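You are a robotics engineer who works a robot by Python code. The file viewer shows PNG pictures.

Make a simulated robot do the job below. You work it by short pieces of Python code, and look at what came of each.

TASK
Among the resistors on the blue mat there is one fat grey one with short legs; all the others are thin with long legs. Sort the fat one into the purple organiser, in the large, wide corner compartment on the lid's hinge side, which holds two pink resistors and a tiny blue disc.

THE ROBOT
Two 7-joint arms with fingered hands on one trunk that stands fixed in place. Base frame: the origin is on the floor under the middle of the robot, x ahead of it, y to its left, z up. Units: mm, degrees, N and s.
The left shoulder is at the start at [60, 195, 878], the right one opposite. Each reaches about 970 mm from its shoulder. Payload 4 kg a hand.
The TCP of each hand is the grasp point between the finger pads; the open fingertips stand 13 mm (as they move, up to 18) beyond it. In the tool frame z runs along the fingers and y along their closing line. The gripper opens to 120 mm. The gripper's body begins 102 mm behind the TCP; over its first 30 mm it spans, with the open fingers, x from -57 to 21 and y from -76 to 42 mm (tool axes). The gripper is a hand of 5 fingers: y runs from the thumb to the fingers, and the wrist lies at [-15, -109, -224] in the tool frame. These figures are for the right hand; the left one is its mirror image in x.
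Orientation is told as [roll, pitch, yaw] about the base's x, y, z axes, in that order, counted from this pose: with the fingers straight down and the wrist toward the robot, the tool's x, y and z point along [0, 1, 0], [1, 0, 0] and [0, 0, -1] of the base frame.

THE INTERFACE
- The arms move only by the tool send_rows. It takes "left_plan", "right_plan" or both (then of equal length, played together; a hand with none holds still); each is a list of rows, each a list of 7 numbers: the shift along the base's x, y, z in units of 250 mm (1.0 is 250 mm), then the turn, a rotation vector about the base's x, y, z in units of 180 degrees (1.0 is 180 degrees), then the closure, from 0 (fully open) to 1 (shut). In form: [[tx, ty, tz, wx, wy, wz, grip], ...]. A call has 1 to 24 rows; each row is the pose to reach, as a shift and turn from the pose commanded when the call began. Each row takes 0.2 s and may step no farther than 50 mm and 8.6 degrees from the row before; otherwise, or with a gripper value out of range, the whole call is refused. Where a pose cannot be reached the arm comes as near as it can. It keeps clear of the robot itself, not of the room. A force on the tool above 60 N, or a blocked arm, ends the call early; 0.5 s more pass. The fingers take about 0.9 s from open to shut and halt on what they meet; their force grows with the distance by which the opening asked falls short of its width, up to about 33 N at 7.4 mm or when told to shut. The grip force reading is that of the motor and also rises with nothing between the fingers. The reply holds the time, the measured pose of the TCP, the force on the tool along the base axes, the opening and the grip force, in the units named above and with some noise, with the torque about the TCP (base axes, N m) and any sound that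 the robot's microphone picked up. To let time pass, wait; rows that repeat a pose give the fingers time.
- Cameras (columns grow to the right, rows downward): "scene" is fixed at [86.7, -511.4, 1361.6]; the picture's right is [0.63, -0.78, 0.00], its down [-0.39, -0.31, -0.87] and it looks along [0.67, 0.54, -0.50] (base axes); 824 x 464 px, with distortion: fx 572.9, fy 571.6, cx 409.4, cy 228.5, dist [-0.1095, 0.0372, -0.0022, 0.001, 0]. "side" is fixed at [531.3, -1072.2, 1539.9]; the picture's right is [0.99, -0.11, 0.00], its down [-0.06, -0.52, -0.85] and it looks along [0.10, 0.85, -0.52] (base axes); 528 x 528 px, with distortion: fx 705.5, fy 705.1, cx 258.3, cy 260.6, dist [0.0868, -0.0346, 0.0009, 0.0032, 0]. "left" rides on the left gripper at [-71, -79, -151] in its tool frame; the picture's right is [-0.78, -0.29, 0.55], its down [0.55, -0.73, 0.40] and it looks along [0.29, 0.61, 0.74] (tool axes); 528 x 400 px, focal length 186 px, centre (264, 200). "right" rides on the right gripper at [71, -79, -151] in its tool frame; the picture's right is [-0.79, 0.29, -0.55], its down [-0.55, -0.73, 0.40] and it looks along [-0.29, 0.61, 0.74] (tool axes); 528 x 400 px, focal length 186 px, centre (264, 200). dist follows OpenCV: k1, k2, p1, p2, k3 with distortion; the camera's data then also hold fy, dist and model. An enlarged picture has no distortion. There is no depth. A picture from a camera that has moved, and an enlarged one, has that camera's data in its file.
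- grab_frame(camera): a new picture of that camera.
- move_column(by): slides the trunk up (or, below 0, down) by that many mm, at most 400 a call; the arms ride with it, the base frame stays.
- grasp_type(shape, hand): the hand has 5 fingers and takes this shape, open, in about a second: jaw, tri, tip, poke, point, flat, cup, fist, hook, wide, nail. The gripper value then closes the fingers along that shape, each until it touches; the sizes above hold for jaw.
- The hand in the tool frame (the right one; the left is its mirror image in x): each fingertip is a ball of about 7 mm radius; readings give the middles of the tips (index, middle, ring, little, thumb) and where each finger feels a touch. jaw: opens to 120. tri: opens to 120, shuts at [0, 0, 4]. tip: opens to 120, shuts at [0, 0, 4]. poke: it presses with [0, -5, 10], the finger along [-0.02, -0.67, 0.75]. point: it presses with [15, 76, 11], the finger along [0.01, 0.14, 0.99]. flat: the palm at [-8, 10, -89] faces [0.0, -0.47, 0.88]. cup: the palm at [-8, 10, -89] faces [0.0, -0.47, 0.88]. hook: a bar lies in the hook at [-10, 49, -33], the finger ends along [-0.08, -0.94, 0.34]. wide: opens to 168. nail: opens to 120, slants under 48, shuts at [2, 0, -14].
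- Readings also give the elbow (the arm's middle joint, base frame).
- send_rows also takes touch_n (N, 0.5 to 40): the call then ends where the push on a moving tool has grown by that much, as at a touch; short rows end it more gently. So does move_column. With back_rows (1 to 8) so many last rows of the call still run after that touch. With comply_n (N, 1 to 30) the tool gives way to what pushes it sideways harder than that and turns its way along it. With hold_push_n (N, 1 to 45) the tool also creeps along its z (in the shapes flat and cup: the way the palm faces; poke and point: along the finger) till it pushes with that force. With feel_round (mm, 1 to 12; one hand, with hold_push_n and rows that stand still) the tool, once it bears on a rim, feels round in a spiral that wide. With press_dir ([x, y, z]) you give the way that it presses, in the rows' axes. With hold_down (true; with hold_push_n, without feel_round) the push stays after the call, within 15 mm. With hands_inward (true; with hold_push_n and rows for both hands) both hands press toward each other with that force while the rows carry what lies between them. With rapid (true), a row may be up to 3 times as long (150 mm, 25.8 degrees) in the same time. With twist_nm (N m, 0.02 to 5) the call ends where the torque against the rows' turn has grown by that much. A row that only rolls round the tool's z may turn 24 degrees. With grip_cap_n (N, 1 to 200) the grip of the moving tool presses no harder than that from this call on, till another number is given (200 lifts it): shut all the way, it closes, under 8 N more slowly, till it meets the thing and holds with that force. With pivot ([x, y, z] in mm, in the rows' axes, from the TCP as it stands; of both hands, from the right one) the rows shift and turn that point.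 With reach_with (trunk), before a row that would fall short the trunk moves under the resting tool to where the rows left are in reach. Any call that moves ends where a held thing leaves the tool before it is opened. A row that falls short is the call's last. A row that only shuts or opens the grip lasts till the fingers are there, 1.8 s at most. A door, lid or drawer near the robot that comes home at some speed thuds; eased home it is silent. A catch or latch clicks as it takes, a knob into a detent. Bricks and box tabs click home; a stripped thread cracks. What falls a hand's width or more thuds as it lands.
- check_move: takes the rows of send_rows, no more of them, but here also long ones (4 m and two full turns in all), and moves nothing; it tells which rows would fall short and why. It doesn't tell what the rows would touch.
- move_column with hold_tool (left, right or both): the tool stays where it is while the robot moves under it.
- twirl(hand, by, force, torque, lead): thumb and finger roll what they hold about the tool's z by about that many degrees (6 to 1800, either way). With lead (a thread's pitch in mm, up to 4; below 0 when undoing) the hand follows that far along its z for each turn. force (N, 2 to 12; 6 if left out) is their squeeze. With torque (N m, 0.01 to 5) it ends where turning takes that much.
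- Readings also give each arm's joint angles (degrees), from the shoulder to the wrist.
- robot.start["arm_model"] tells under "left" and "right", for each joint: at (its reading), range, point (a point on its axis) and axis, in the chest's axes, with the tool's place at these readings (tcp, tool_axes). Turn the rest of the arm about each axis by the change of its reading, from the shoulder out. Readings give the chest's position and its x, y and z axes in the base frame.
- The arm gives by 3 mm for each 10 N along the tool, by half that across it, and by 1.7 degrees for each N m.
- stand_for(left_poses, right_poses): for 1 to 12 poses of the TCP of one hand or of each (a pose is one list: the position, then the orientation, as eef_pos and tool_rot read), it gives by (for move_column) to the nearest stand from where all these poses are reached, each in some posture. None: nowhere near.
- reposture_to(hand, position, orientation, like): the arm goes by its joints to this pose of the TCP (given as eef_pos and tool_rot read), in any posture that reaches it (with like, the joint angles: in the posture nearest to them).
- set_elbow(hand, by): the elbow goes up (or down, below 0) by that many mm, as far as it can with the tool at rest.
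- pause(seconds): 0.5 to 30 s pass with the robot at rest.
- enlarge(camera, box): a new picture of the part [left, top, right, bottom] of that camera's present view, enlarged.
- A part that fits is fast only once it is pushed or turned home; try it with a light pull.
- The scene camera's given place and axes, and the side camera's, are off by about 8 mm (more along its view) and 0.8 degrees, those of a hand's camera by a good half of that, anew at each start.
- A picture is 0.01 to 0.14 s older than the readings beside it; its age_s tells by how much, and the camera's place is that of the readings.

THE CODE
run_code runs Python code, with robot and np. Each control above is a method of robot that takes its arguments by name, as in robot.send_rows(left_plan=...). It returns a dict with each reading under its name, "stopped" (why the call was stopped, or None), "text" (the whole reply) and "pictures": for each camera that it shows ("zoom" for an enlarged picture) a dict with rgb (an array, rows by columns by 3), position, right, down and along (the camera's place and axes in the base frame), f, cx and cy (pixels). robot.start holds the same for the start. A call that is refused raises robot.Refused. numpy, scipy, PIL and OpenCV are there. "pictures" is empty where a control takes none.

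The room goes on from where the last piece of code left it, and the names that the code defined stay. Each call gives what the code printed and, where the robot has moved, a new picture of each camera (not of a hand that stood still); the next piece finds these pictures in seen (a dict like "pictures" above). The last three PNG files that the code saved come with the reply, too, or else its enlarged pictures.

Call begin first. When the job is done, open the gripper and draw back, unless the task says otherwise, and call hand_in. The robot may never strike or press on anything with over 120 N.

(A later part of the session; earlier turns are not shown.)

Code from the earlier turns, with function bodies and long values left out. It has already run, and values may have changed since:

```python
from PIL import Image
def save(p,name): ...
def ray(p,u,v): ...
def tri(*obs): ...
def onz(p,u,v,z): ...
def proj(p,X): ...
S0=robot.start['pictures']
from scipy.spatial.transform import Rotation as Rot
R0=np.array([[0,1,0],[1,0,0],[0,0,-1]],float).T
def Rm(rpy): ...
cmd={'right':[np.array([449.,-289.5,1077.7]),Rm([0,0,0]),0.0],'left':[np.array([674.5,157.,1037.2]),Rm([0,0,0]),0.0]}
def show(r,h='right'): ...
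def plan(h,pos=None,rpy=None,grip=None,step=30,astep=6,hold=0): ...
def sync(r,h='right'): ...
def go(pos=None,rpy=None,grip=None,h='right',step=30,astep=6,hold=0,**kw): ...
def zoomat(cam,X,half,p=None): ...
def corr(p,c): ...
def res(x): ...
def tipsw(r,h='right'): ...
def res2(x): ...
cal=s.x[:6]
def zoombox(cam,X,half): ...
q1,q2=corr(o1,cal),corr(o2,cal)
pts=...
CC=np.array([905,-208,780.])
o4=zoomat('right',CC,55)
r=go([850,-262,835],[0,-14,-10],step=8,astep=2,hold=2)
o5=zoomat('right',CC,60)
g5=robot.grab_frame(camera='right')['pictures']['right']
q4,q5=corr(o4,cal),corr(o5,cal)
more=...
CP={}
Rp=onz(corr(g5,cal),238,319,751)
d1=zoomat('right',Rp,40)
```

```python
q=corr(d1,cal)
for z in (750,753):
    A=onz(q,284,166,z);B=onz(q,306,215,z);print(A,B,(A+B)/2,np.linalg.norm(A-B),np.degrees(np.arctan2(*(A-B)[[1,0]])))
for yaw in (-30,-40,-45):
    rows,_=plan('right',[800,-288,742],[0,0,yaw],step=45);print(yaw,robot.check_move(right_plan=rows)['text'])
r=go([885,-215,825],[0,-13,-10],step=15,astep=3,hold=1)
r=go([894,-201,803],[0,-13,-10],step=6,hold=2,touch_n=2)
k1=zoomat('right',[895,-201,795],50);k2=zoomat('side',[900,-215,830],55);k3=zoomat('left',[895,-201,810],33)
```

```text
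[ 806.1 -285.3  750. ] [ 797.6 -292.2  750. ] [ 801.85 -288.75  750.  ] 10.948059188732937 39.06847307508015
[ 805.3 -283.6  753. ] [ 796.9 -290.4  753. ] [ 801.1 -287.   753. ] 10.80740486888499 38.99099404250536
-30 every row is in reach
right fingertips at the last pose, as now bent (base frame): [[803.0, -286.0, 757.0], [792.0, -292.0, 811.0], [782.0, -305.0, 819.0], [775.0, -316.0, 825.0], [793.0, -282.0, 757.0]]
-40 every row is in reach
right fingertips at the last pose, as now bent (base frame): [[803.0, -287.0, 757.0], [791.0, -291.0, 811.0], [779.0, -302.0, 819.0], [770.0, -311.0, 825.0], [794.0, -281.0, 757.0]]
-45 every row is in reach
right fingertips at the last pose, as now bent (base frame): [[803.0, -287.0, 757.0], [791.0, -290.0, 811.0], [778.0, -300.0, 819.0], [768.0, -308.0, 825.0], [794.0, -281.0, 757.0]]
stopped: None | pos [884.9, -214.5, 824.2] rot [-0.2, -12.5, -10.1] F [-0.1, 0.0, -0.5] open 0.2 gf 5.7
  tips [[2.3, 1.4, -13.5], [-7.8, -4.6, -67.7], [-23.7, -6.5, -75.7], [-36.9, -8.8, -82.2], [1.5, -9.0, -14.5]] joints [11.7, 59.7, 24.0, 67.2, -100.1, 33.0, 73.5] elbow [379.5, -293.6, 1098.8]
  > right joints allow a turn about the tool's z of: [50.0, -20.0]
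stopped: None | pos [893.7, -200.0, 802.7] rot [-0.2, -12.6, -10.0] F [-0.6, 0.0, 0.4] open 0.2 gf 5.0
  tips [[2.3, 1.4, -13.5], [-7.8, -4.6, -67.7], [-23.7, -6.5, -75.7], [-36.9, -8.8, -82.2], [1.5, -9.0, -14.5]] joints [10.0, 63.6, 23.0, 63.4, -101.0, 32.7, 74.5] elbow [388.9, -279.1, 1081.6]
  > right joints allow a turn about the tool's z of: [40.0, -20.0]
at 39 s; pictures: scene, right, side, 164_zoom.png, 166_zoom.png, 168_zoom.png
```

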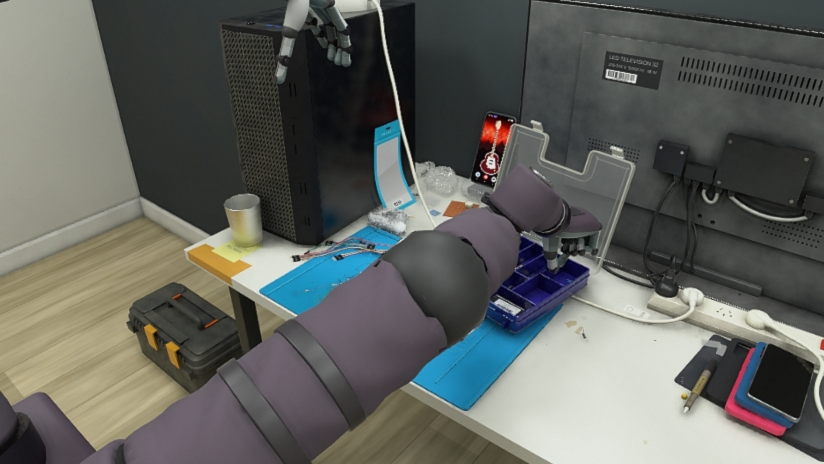

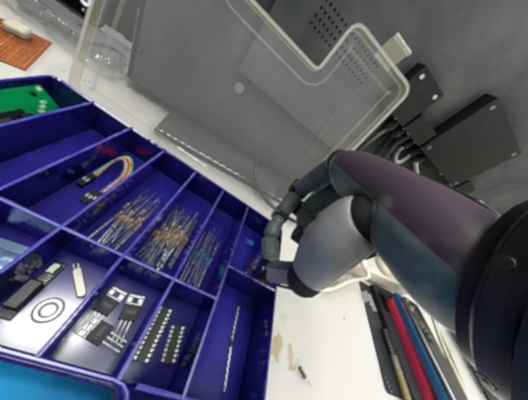

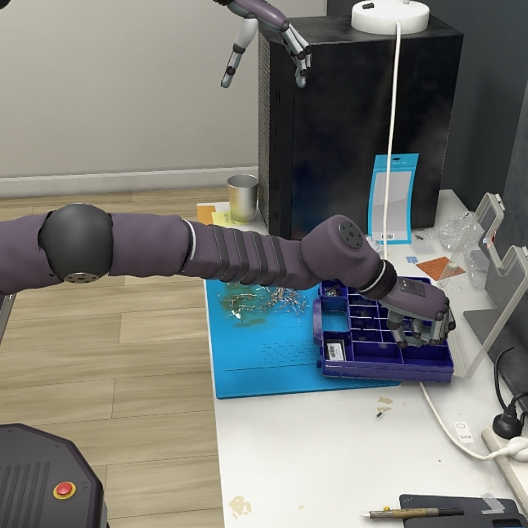

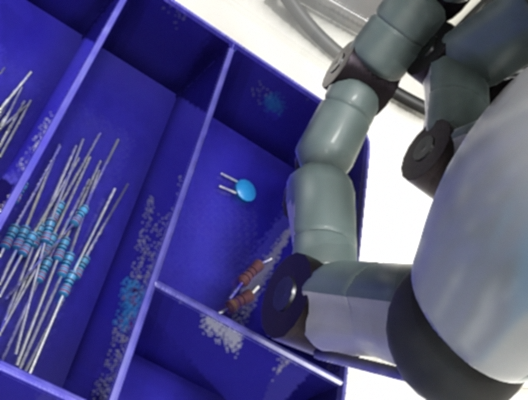

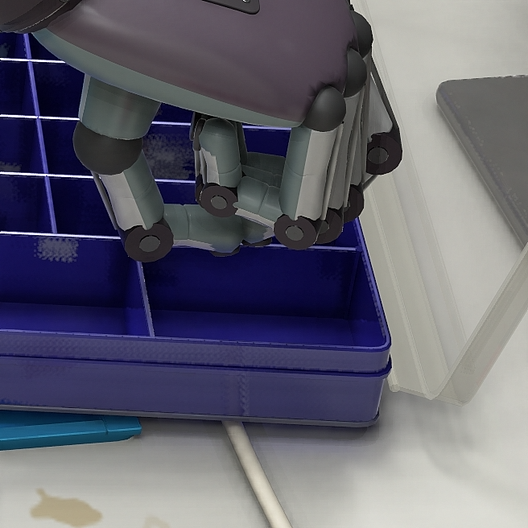

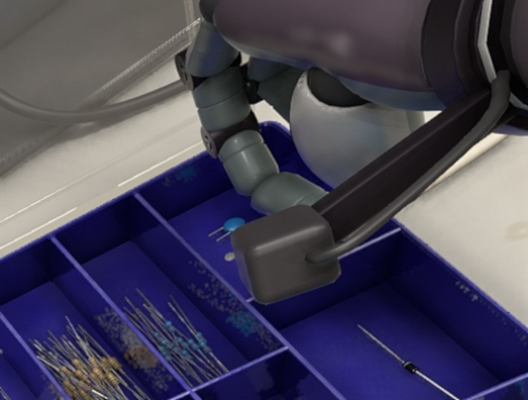

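```python
qk=corr(k1,cal)
kp={'hinge inner':(231,46),'div inner':(156,285),'div outer':(343,382),'disc':(246,189)}
for n in kp:
    X,e=tri((q4,*more[n][0]),(q5,*more[n][1]),(qk,*kp[n]),(q2,*pts[n][1]));print(n,X,e,onz(qk,*kp[n],X[2]));CP[n]=X
# side and left, differential
for n,u,v in [('div inner',(138,236),(250,301)),('div outer',(153,337),(400,229)),('hinge inner',(360,249),(136,195))]:
    print(n,'side off',np.array(u)-proj(k2,CP[n]),'left off',np.array(v)-proj(k3,CP[n]),tri((k2,*u),(k3,*v)))
T=tipsw(r);print(T[[0,4]]);print('tips side',proj(k2,T[0]),proj(k2,T[4]),'left',proj(k3,T[0]),proj(k3,T[4]))
print('pinch left+right',tri((k3,254,197),(qk,326,168)))
print('knuckle',tri((k2,148,241),(qk,315,305)))
```

```text
hinge inner [ 939.9 -182.5  789.2] [0.9, 1.1, 0.8, 0.4] [ 940.9 -183.2  789.2]
div inner [ 863.1 -170.6  791. ] [0.9, 0.8, 1.0, 0.6] [ 864.  -171.4  791. ]
div outer [ 854.7 -221.1  791.3] [0.8, 0.9, 1.2, 0.4] [ 855.8 -222.3  791.3]
disc [ 915.7 -208.8  761.4] [1.1, 0.8, 0.9, 0.7] [ 916.5 -209.6  761.4]
div inner side off [ 26.13182149 -44.9117254 ] left off [ -1.12619519 -23.04671964] (array([ 867.6, -169.6,  807.3]), [3.8, 3.8])
div outer side off [ 23.96148623 -39.23689958] left off [ -3.63162499 -23.02891731] (array([ 859.5, -219.6,  805. ]), [2.6, 2.6])
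hinge inner side off [ 24.25130494 -41.680047  ] left off [ -0.10892591 -20.4279441 ] (array([ 943.2, -182.1,  804.3]), [3.9, 3.9])
[[ 892.55464671 -197.41472558  816.17236141]
 [ 882.20556731 -196.3986955   814.88230779]]
tips side [225.77509054 265.92441174] [194.77671047 269.21798299] left [265.54089023 201.08224954] [284.42588543 217.70676837]
pinch left+right (array([ 904.1, -206.4,  802.7]), [2.3, 2.3])
knuckle (array([ 861.2, -191.9,  822.1]), [5.7, 5.7])
at 39 s; pictures: none, as the robot has not moved
```

```python
r=go([902,-204,794],[0,-13.5,-10],step=3,hold=2,touch_n=1.5)
r=go(grip=1-16/120,hold=3)
k4=zoomat('side',[900,-215,830],55);k5=zoomat('right',[895,-201,795],50)
r=go([895,-208,822],step=8)
r=go([815,-285,815],[0,0,-48],step=12,astep=4,hold=1)
r=go([800,-288,785],[0,0,-49],step=10,hold=3)
e1=zoomat('right',[801,-288,752],40)
```

```text
stopped: None | pos [902.9, -203.0, 794.5] rot [-0.2, -13.2, -9.9] F [0.2, 0.0, 0.4] open 0.2 gf 5.0
  tips [[2.3, 1.4, -13.5], [-7.8, -4.6, -67.7], [-23.7, -6.5, -75.7], [-36.9, -8.8, -82.2], [1.5, -9.0, -14.5]] joints [9.7, 65.8, 22.6, 60.2, -100.9, 31.8, 73.4] elbow [391.9, -274.2, 1069.5]
  > right joints allow a turn about the tool's z of: [40.0, -20.0]
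stopped: None | pos [902.8, -203.3, 794.5] rot [-0.2, -13.2, -9.9] F [-0.8, 0.2, -0.9] open 16.5 gf 0.2
  tips [[1.1, 15.9, -13.4], [-8.0, -6.9, -56.2], [-23.7, -9.9, -66.2], [-37.0, -11.0, -72.4], [0.3, -16.1, -13.8]] joints [9.8, 65.8, 22.6, 60.3, -100.9, 31.8, 73.5] elbow [391.9, -274.2, 1069.5]
  > right joints allow a turn about the tool's z of: [40.0, -20.0]
stopped: None | pos [895.6, -207.7, 822.8] rot [-0.2, -13.2, -9.9] F [0.1, -0.4, 0.0] open 16.5 gf 0.1
  tips [[1.1, 15.9, -13.4], [-8.0, -6.9, -56.2], [-23.7, -9.9, -66.2], [-37.0, -11.0, -72.4], [0.3, -16.1, -13.8]] joints [10.0, 61.9, 23.2, 63.4, -98.9, 32.8, 72.2] elbow [384.3, -279.3, 1090.8]
  > right joints allow a turn about the tool's z of: [50.0, -20.0]
stopped: None | pos [815.7, -284.0, 817.6] rot [0.1, 0.2, -47.8] F [0.1, 1.0, 0.4] open 16.5 gf 0.2
  tips [[1.1, 15.9, -13.4], [-8.0, -6.9, -56.2], [-23.7, -9.9, -66.2], [-37.0, -11.0, -72.4], [0.3, -16.1, -13.8]] joints [9.7, 57.6, 22.7, 65.4, -83.5, 60.8, 89.6] elbow [376.5, -285.8, 1114.8]
  > right joints allow a turn about the tool's z of: [30.0, -90.0]
stopped: None | pos [800.0, -286.7, 785.0] rot [0.0, 0.3, -48.9] F [0.3, 1.2, 0.0] open 16.5 gf 0.1
  tips [[1.1, 15.9, -13.4], [-8.0, -6.9, -56.2], [-23.7, -9.9, -66.2], [-37.0, -11.0, -72.4], [0.3, -16.1, -13.8]] joints [11.5, 56.8, 21.8, 71.6, -86.4, 58.8, 95.7] elbow [372.8, -295.4, 1114.7]
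  > right joints allow a turn about the tool's z of: [30.0, -100.0]
at 48 s; pictures: scene, right, side, 173_zoom.png, 175_zoom.png, 180_zoom.png
```

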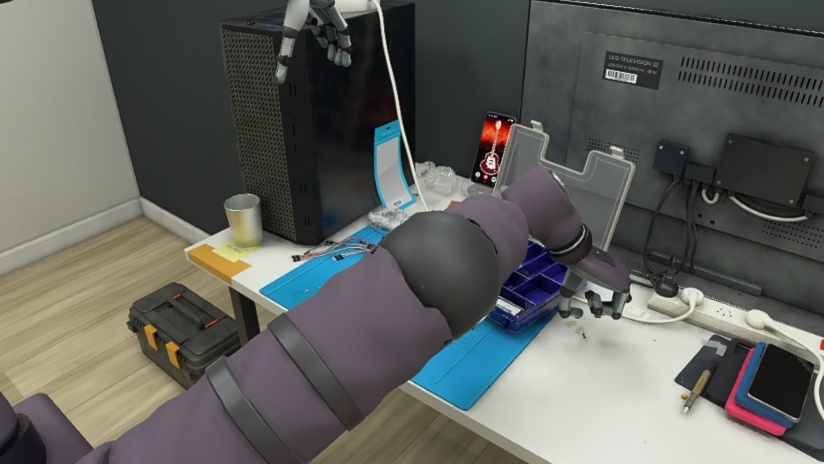

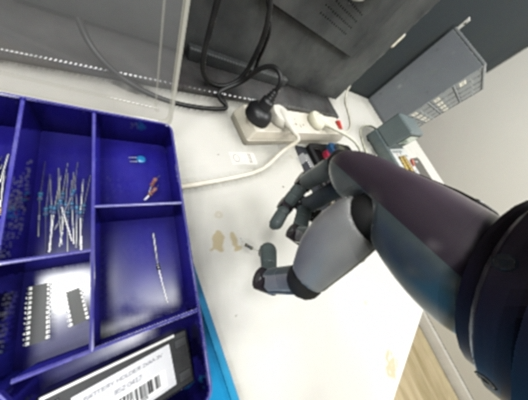

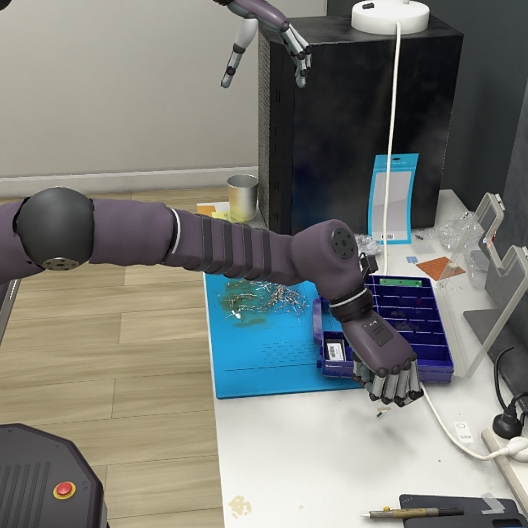

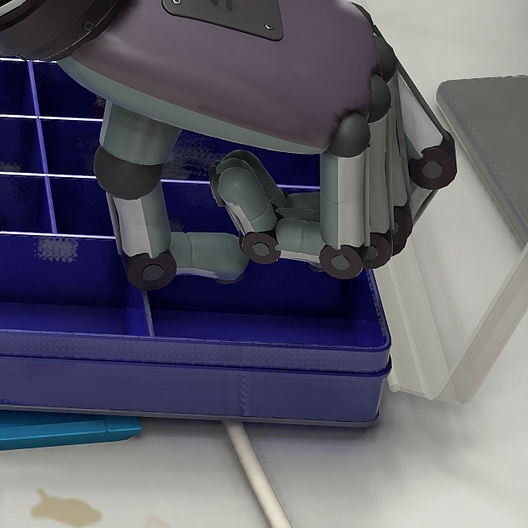

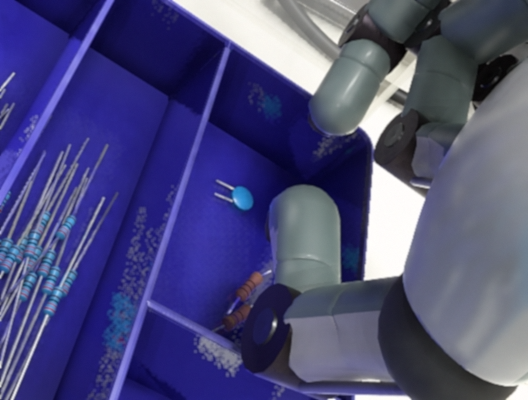

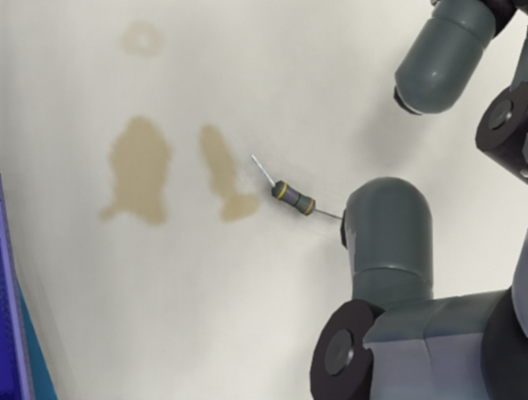

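```python
qd,qe=corr(d1,cal),corr(e1,cal)
print(tri((qd,295,191),(qe,293.5,198)),tri((qd,278,122),(qe,252,156)))
zb=751.5
for q,a,b_ in [(qd,(284,166),(306,215)),(qe,(274,186),(314,209))]:
    A=onz(q,*a,zb);B=onz(q,*b_,zb);print((A+B)/2,np.linalg.norm(A-B),np.degrees(np.arctan2(*(A-B)[[1,0]])))
RB=onz(qe,293.5,198,zb)
yaw=-49
M=Rm([0,0,yaw]).as_matrix()@R0
tg=RB-M@np.array([2.2,-1.5,0]);print(tg)
off=np.array(r['right_eef_pos'])-cmd['right'][0];print(off)
r=go([tg[0]-off[0]*.5,tg[1]-off[1]*.5,751],[0,0,yaw],step=5,hold=2,touch_n=2.5)
e2=zoomat('right',RB,33);e3=zoomat('scene',RB+[0,0,15],22);e4=zoomat('side',RB+[0,0,25],35)
```

```text
(array([ 801. , -287.3,  753.1]), [0.3, 0.3]) (array([ 812.7, -279.5,  756.3]), [0.4, 0.4])
[ 801.45 -287.9   751.5 ] 10.88531120363585 38.659808254090144
[ 801.  -288.8  751.5] 11.045361017187279 42.06432655357858
[ 800.32372747 -291.17539423  751.5       ]
[0.  1.3 0. ]
stopped: None | pos [800.3, -292.5, 750.9] rot [0.0, 0.3, -49.0] F [0.5, -0.9, 0.8] open 16.5 gf 0.1
  tips [[1.1, 15.9, -13.4], [-8.0, -6.9, -56.2], [-23.7, -9.9, -66.2], [-37.0, -11.0, -72.4], [0.3, -16.1, -13.8]] joints [12.1, 59.1, 19.8, 71.9, -88.3, 56.1, 98.2] elbow [372.8, -297.2, 1100.5]
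  > right joints allow a turn about the tool's z of: [40.0, -100.0]
at 50 s; pictures: scene, right, side, 184_zoom.png, 186_zoom.png, 188_zoom.png
```

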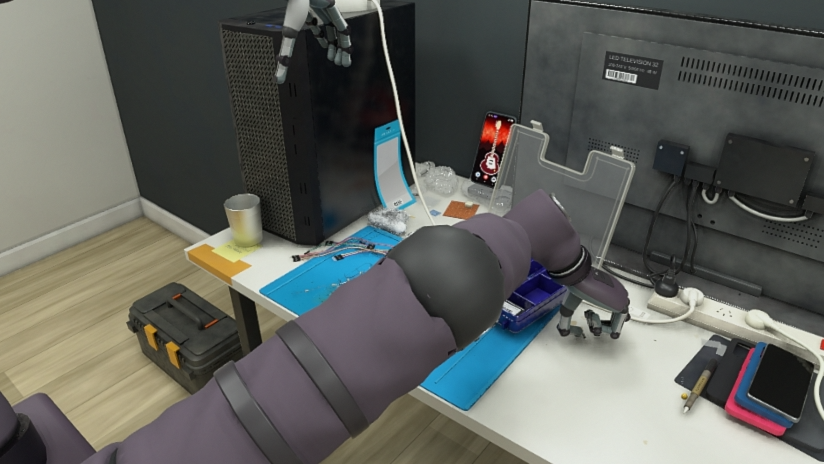

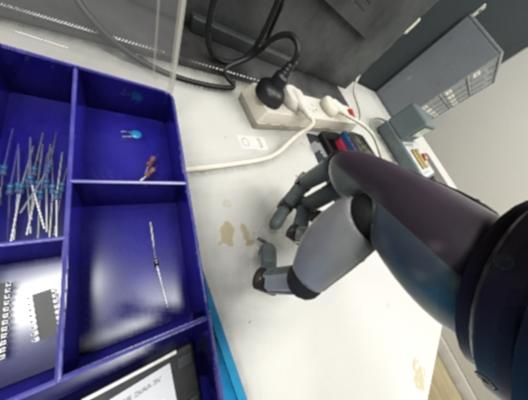

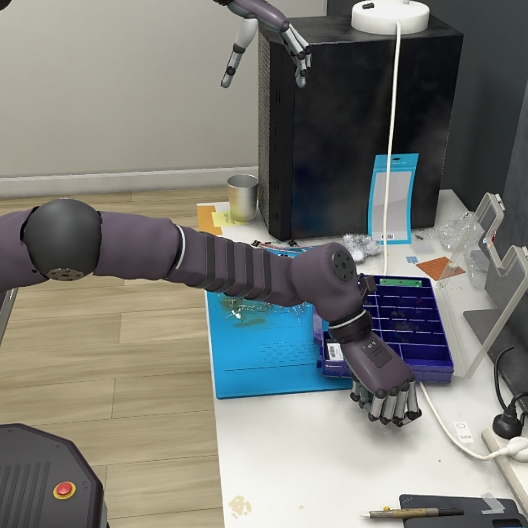

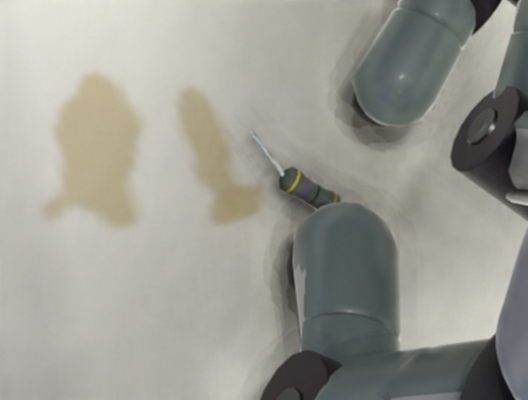

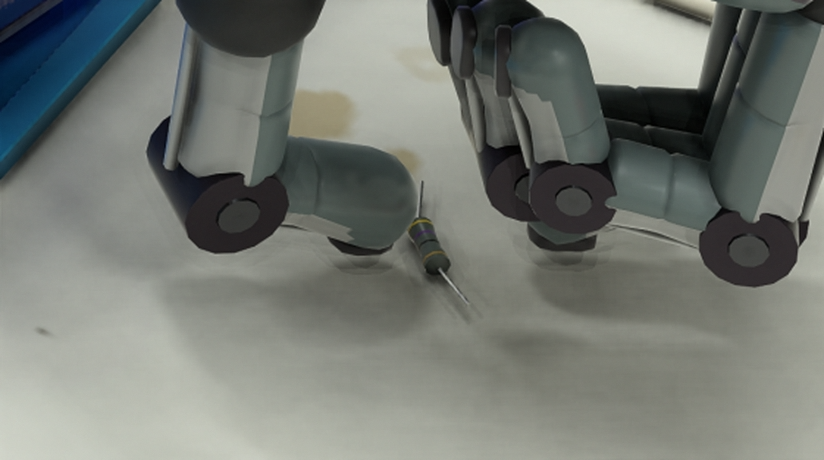

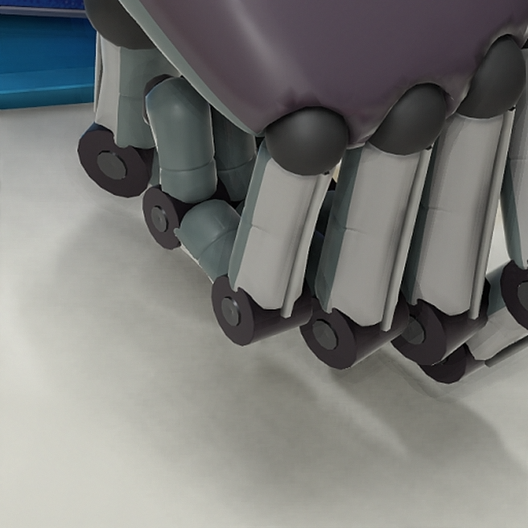

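```python
q=corr(e2,cal)
for z in (752,753,754,755):
    X=onz(q,311,191,z);print(z,X,(M.T@(X-np.array(r['right_eef_pos']))).round(1))
print(tri((qd,295,191),(qe,293.5,198),(q,311,191)))
X=onz(q,311,191,753.5);t=M.T@(X-np.array(r['right_eef_pos']))
d=M@np.array([t[0]-2.2,t[1]+1.5,0]);print(d)
r=go(cmd['right'][0]+[d[0],d[1],0],hold=2)
r=go(hold=7,hold_push_n=3)
e5=zoomat('right',RB,33);e6=zoomat('scene',RB+[0,0,15],22)
```

```text
752 [ 801.5 -290.2  752. ] [ 2.4 -0.9 -1.1]
753 [ 801.5 -289.5  753. ] [ 2.9 -1.5 -2.1]
754 [ 801.5 -288.8  754. ] [ 3.3 -2.  -3.1]
755 [ 801.5 -288.1  755. ] [ 3.8 -2.5 -4.1]
(array([ 801. , -286.9,  754.9]), [0.9, 0.3, 1.1])
[0.52372747 0.72460577 0.        ]
stopped: None | pos [799.4, -291.1, 752.3] rot [0.0, 0.3, -48.9] F [0.3, 0.9, -0.2] open 16.5 gf 0.1
  tips [[1.1, 15.9, -13.4], [-8.0, -6.9, -56.2], [-23.7, -9.9, -66.2], [-37.0, -11.0, -72.4], [0.3, -16.1, -13.8]] joints [12.0, 59.0, 19.8, 72.1, -88.3, 56.2, 98.4] elbow [375.4, -297.9, 1100.2]
  > right joints allow a turn about the tool's z of: [30.0, -100.0]
stopped: None | pos [798.9, -291.1, 742.9] rot [0.1, 0.3, -48.9] F [-0.3, -0.7, 4.3] open 16.5 gf 0.1
  tips [[1.6, 15.6, -13.0], [-8.0, -6.9, -56.2], [-23.7, -9.9, -66.2], [-37.0, -11.0, -72.4], [0.3, -16.1, -13.8]] joints [12.1, 59.7, 19.2, 72.0, -88.8, 55.6, 99.1] elbow [378.3, -297.2, 1096.0]
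  > right_touch: [[4.2, 14.2, -5.9], -, -, -, [-2.0, -12.2, -5.4]]
  > right joints allow a turn about the tool's z of: [30.0, -100.0]
at 53 s; pictures: scene, right, side, 193_zoom.png, 195_zoom.png
```

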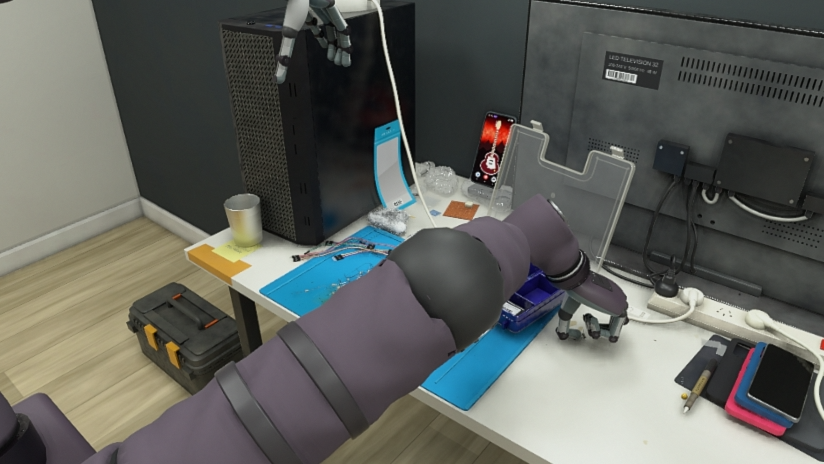

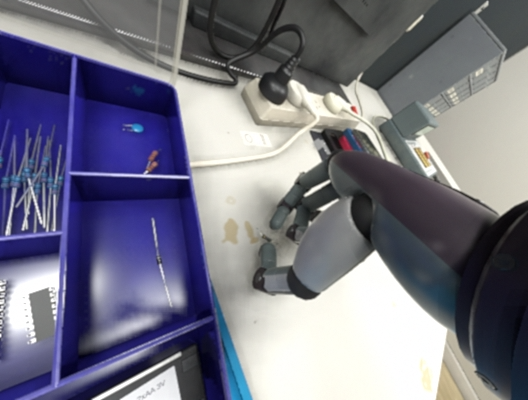

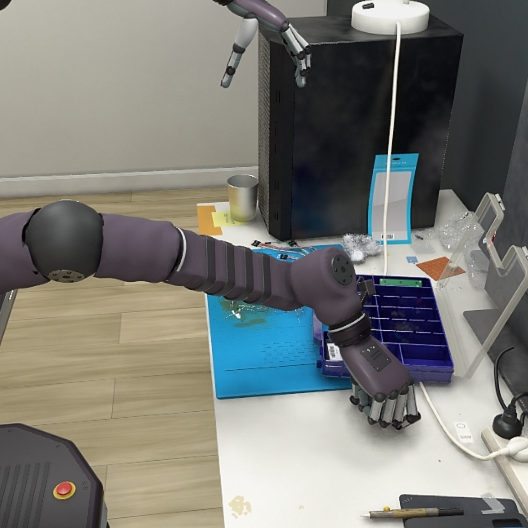

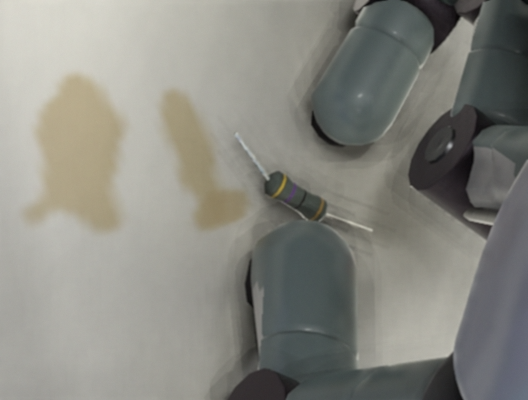

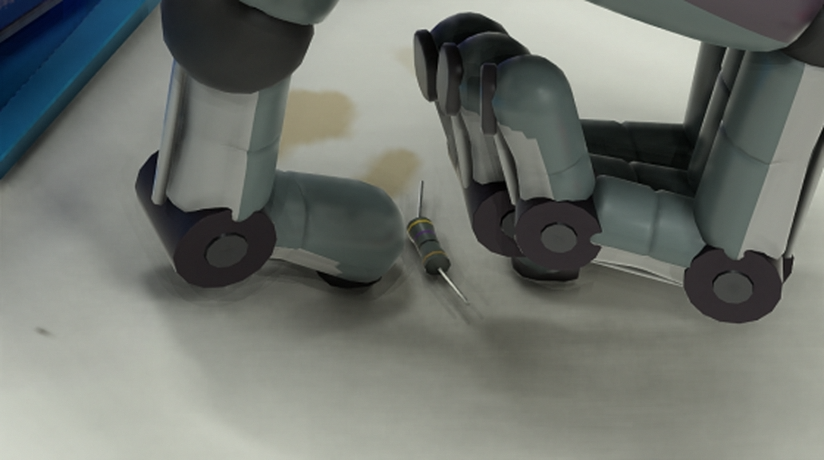

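```python
X=onz(corr(e5,cal),296,197,751);print(X,(M.T@(X-np.array(r['right_eef_pos']))).round(1))
r=go(grip=1.0,hold=3,hold_push_n=3,grip_cap_n=5)
e7=zoomat('scene',RB+[0,0,15],16)
r=go(cmd['right'][0]+[0,0,16],step=8)
e8=zoomat('right',np.array(r['right_eef_pos'])+[0,0,10],33);e9=zoomat('scene',RB+[0,0,30],16);print(r['clock'])
```

```text
[ 800.9 -288.4  751. ] [ 3.3 -0.7 -8.1]
stopped: None | pos [799.0, -290.8, 743.3] rot [0.1, 0.3, -48.9] F [0.8, 0.0, 1.9] open 2.4 gf 4.9
  tips [[2.8, 4.8, -14.2], [-8.2, -6.6, -60.7], [-23.8, -9.9, -70.8], [-36.9, -9.9, -76.5], [2.2, -9.9, -14.9]] joints [12.1, 59.8, 19.2, 71.9, -88.8, 55.5, 99.0] elbow [378.4, -296.5, 1097.3]
  > right_touch: [[3.3, 4.5, -8.1], -, -, -, [1.1, -3.4, -9.4]]
  > right joints allow a turn about the tool's z of: [30.0, -100.0]
stopped: None | pos [800.4, -292.0, 757.7] rot [-0.1, 0.5, -48.9] F [0.1, 0.0, -0.3] open 0.1 gf 5.0
  tips [[2.8, 4.8, -14.2], [-7.9, -5.9, -67.9], [-24.2, -6.2, -76.1], [-36.6, -7.7, -81.5], [2.1, -8.6, -13.8]] joints [11.7, 58.6, 19.6, 71.8, -87.5, 56.4, 97.7] elbow [373.5, -295.1, 1103.9]
  > right_touch: [[0.0, -0.7, -9.6], -, -, -, [-0.1, -3.7, -7.8]]
  > right joints allow a turn about the tool's z of: [30.0, -100.0]
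54.9
at 55 s; pictures: scene, right, side, 199_zoom.png, 202_zoom.png, 204_zoom.png
```

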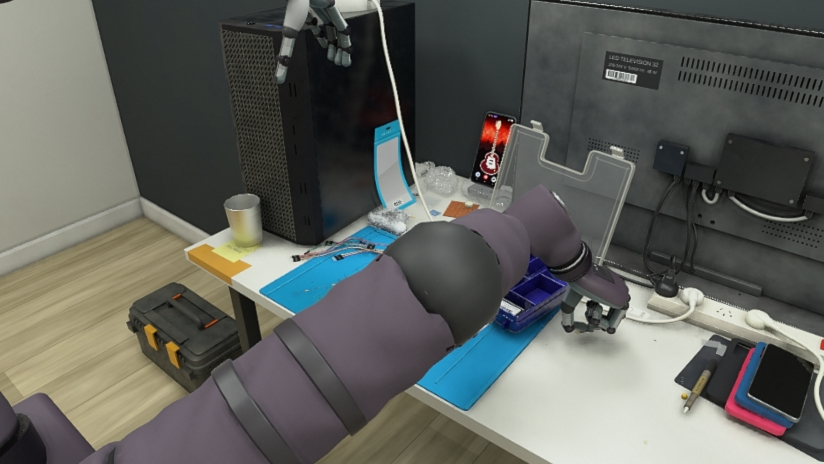

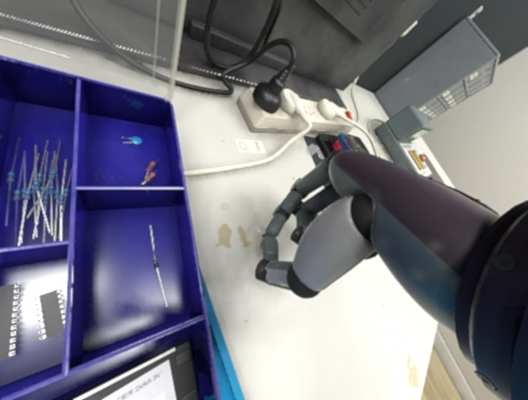

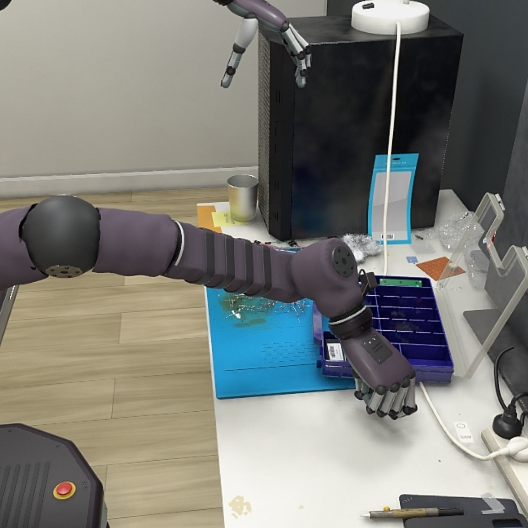

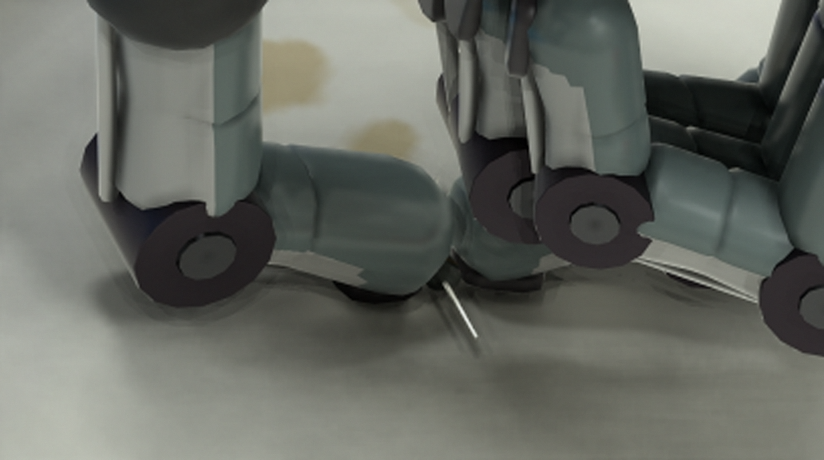

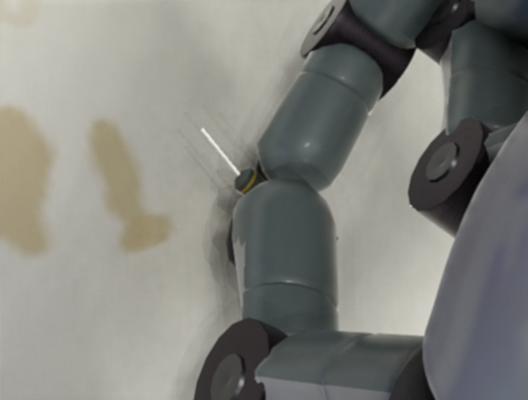

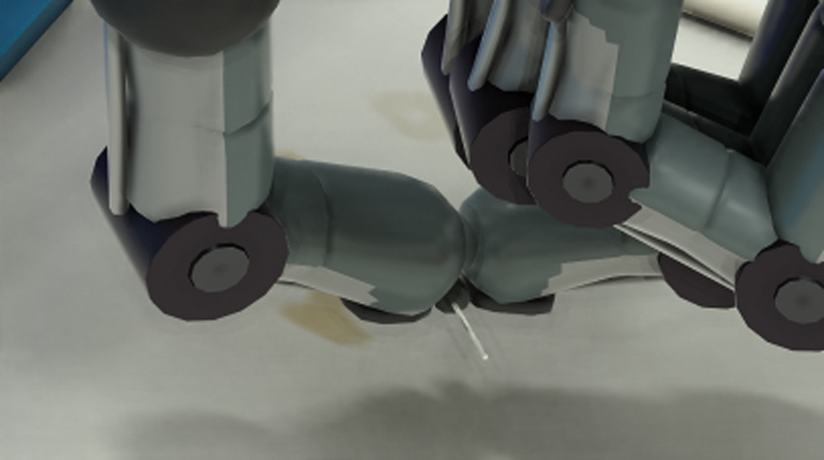

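```python
def path(wps,h='right',grip=None):
    p0,q0,g0=cmd[h];g=g0 if grip is None else grip
    rows=[];pp,qq=p0,q0
    for pos,rpy,n in wps:
        p1=np.array(pos,float);q1=Rm(rpy);w=(q1*qq.inv()).as_rotvec()
        for i in range(1,n+1):
            p=pp+(p1-pp)*i/n;q=Rot.from_rotvec(w*i/n)*qq
            rows.append(list(map(float,list((p-p0)/250)+list((q*q0.inv()).as_rotvec(degrees=True)/180)+[g])))
        pp,qq=p1,q1
    return rows,[pp,qq,g]
rows,new=path([([802,-291,790],[0,0,-47],4),([870,-258,803],[0,-10,-20],8),([897,-216,800],[0,-13,-11],5),([901,-207,795],[0,-13.5,-10],2)])
c=robot.check_move(right_plan=rows)['text'];print(c)
if c.startswith('every row'):
    r=robot.send_rows(right_plan=rows);cmd['right']=new
    if r['stopped']: sync(r)
    show(r)
    m1=zoomat('right',[895,-201,795],50);m2=zoomat('side',[900,-215,830],45);m3=zoomat('left',[895,-201,800],33)
```

```text
every row is in reach
right fingertips at the last pose, as now bent (base frame): [[904.0, -205.0, 809.0], [879.0, -211.0, 859.0], [873.0, -226.0, 866.0], [868.0, -239.0, 872.0], [890.0, -203.0, 806.0]]
stopped: None | pos [902.1, -207.4, 793.3] rot [0.0, -13.7, -10.0] F [0.0, -1.2, 0.1] open 0.1 gf 4.8
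  tips [[3.2, 5.0, -13.4], [-7.9, -5.9, -67.9], [-23.7, -6.4, -76.9], [-36.6, -7.7, -81.5], [2.1, -8.6, -13.8]] joints [9.7, 65.3, 21.1, 60.8, -101.2, 30.4, 74.9] elbow [389.6, -275.5, 1071.8]
  > right_touch: [[-0.2, 0.2, -7.9], -, -, -, [1.4, -3.7, -7.7]]
  > right joints allow a turn about the tool's z of: [40.0, -20.0]
at 59 s; pictures: scene, right, side, 209_zoom.png, 211_zoom.png, 213_zoom.png
```

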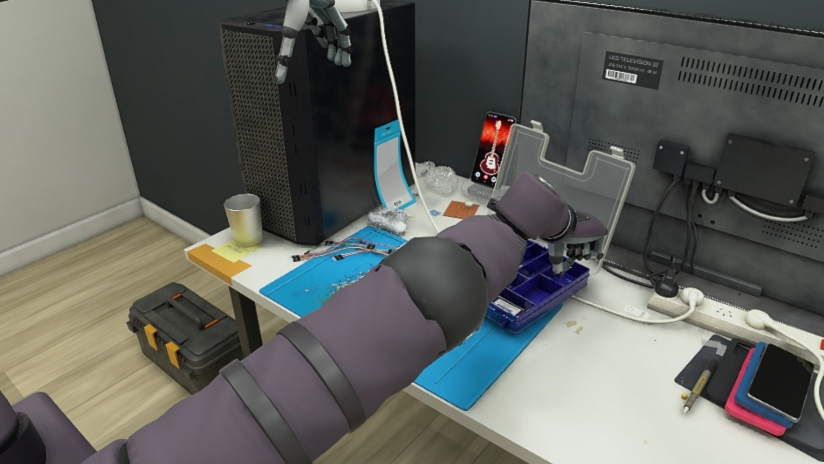

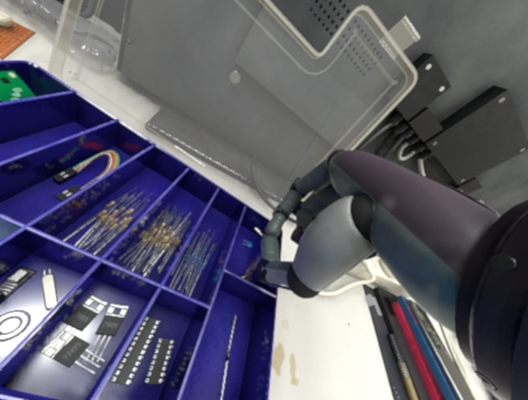

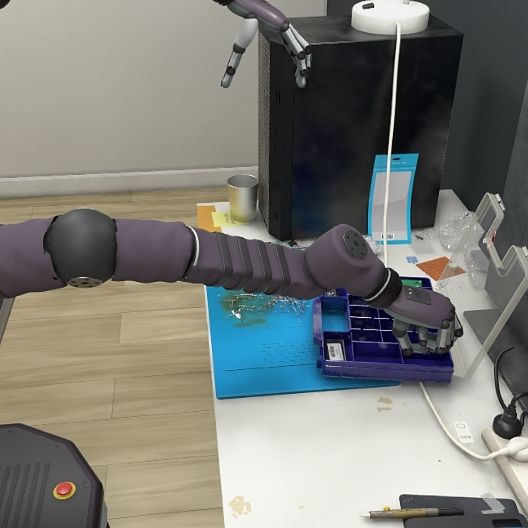

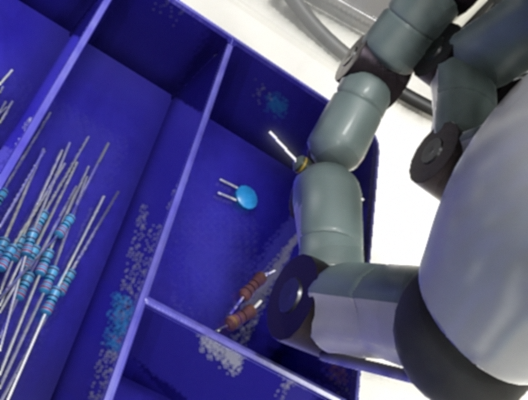

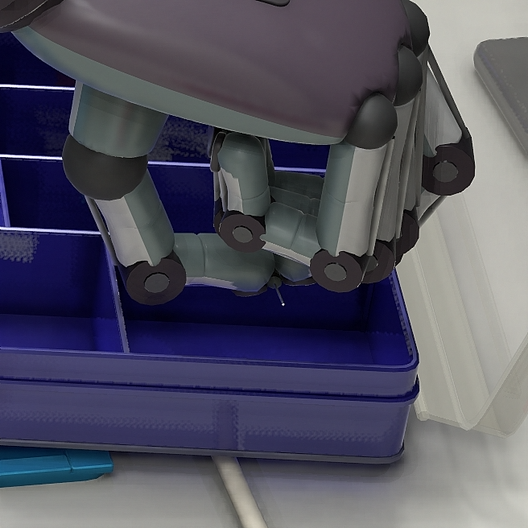

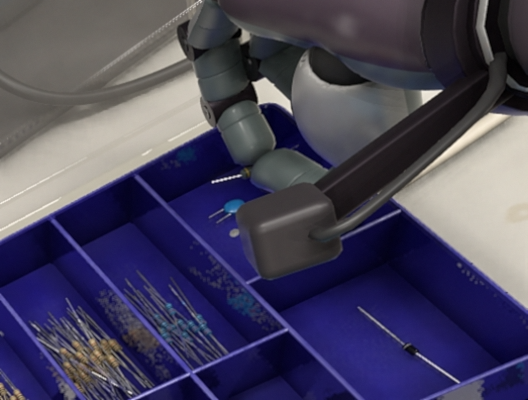

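```python
r=go(grip=1-13/120,hold=4)
n1=zoomat('right',[895,-201,785],50)
r=go([885,-215,835],[0,-15,-10],step=8,hold=1)
r=go([850,-255,845],[0,-15,-10],step=12,hold=2)
n2=zoomat('right',[898,-202,770],36);n3=zoomat('left',[898,-202,775],20)
```

```text
stopped: None | pos [901.8, -207.5, 792.9] rot [0.1, -13.6, -9.9] F [0.6, 0.2, -0.1] open 14.0 gf 0.0
  tips [[2.1, 13.2, -13.2], [-8.1, -7.5, -56.1], [-23.9, -10.5, -66.0], [-36.8, -11.5, -72.9], [2.0, -14.3, -14.7]] joints [9.8, 65.3, 21.1, 60.9, -101.1, 30.3, 74.8] elbow [389.6, -275.5, 1071.8]
  > right joints allow a turn about the tool's z of: [40.0, -20.0]
stopped: None | pos [885.6, -217.5, 834.0] rot [-0.1, -15.2, -10.0] F [0.6, 0.4, 0.7] open 14.0 gf 0.0
  tips [[2.1, 13.2, -13.2], [-8.1, -7.5, -56.1], [-23.9, -10.5, -66.0], [-36.8, -11.5, -72.9], [2.0, -14.3, -14.7]] joints [10.8, 57.8, 20.6, 69.4, -104.4, 30.2, 79.9] elbow [373.4, -294.4, 1112.1]
  > right joints allow a turn about the tool's z of: [50.0, -20.0]
stopped: None | pos [850.1, -255.6, 843.0] rot [0.0, -15.2, -10.1] F [-0.2, -0.7, 0.7] open 14.0 gf 0.2
  tips [[2.1, 13.2, -13.2], [-8.1, -7.5, -56.1], [-23.9, -10.5, -66.0], [-36.8, -11.5, -72.9], [2.0, -14.3, -14.7]] joints [16.2, 49.8, 20.2, 80.6, -110.6, 27.3, 86.7] elbow [342.9, -326.3, 1141.8]
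  > right joints allow a turn about the tool's z of: [70.0, -20.0]
at 65 s; pictures: scene, right, side, 217_zoom.png, 221_zoom.png, 223_zoom.png
```

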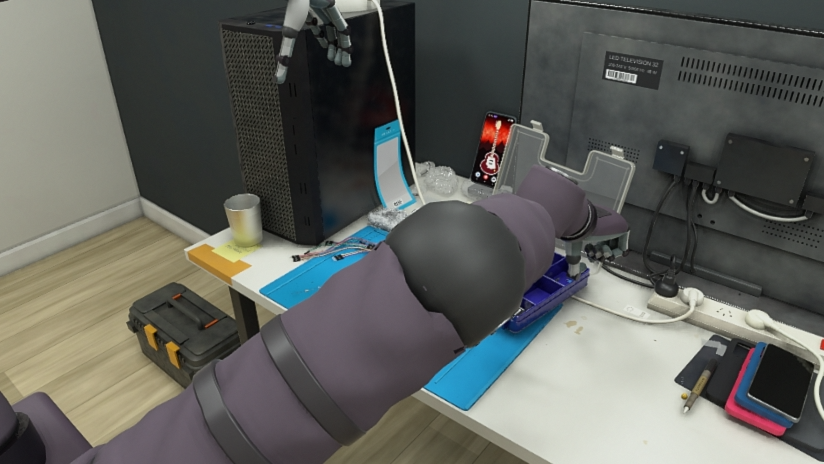

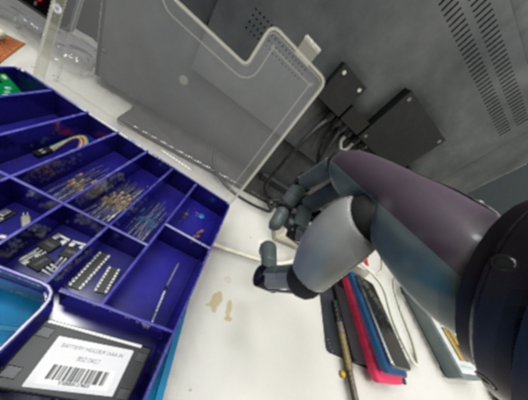

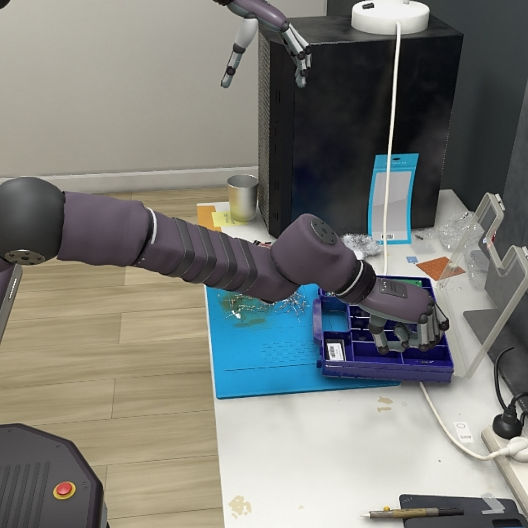

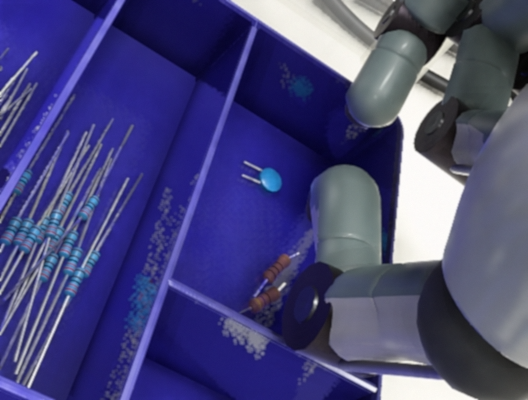

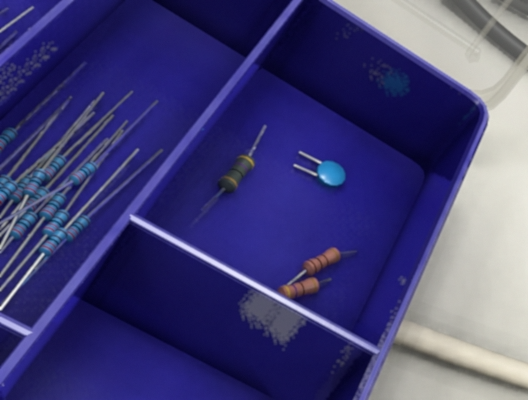

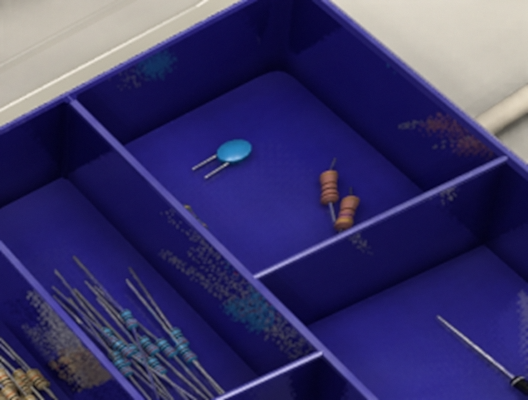

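```python
r=go([790,-275,930],[0,-10,-8],step=20,hold=1)
robot.pause(seconds=2)
n4=zoomat('right',[898,-202,770],33)
r=go([560,-290,1060],[0,0,0],step=30,hold=1)
r=go(grip=0.0,hold=3)
n5=zoomat('scene',[898,-202,790],28)
fs=robot.grab_frame(camera='side')['pictures']['side']
Image.fromarray(np.hstack([S0['side']['rgb'],fs['rgb']])).save('cmp.png')
save(n4,'n4.png');save(n5,'n5.png')
```

```text
stopped: None | pos [791.6, -275.4, 929.7] rot [-0.1, -10.1, -8.3] F [0.3, 0.4, -0.4] open 14.0 gf 0.1
  tips [[2.1, 13.2, -13.2], [-8.1, -7.5, -56.1], [-23.9, -10.5, -66.0], [-36.8, -11.5, -72.9], [2.0, -14.3, -14.7]] joints [18.5, 36.2, 26.7, 88.1, -85.2, 31.6, 63.2] elbow [287.7, -339.5, 1205.0]
  > right joints allow a turn about the tool's z of: [90.0, -80.0]
stopped: None | pos [563.1, -291.1, 1059.4] rot [-0.1, -0.4, 0.0] F [0.3, 0.7, -0.3] open 14.0 gf 0.0
  tips [[2.1, 13.2, -13.2], [-8.1, -7.5, -56.1], [-23.9, -10.5, -66.0], [-36.8, -11.5, -72.9], [2.0, -14.3, -14.7]] joints [31.4, -2.1, 38.7, 107.7, -30.3, 41.0, 18.1] elbow [83.1, -303.8, 1314.6]
  > right joints allow a turn about the tool's z of: [130.0, -120.0]
stopped: None | pos [562.7, -291.2, 1059.6] rot [-0.1, -0.4, 0.0] F [0.3, 0.2, 0.7] open 119.5 gf 0.2
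  tips [[0.3, 67.4, 5.2], [-8.1, -7.5, -56.1], [-23.9, -10.5, -66.0], [-36.8, -11.5, -72.9], [0.4, -65.9, 1.3]] joints [31.4, -2.2, 38.7, 107.7, -30.3, 41.1, 18.1] elbow [83.1, -303.8, 1314.6]
  > right joints allow a turn about the tool's z of: [130.0, -120.0]
at 73 s; pictures: scene, right, side, cmp.png, n4.png, n5.png
```

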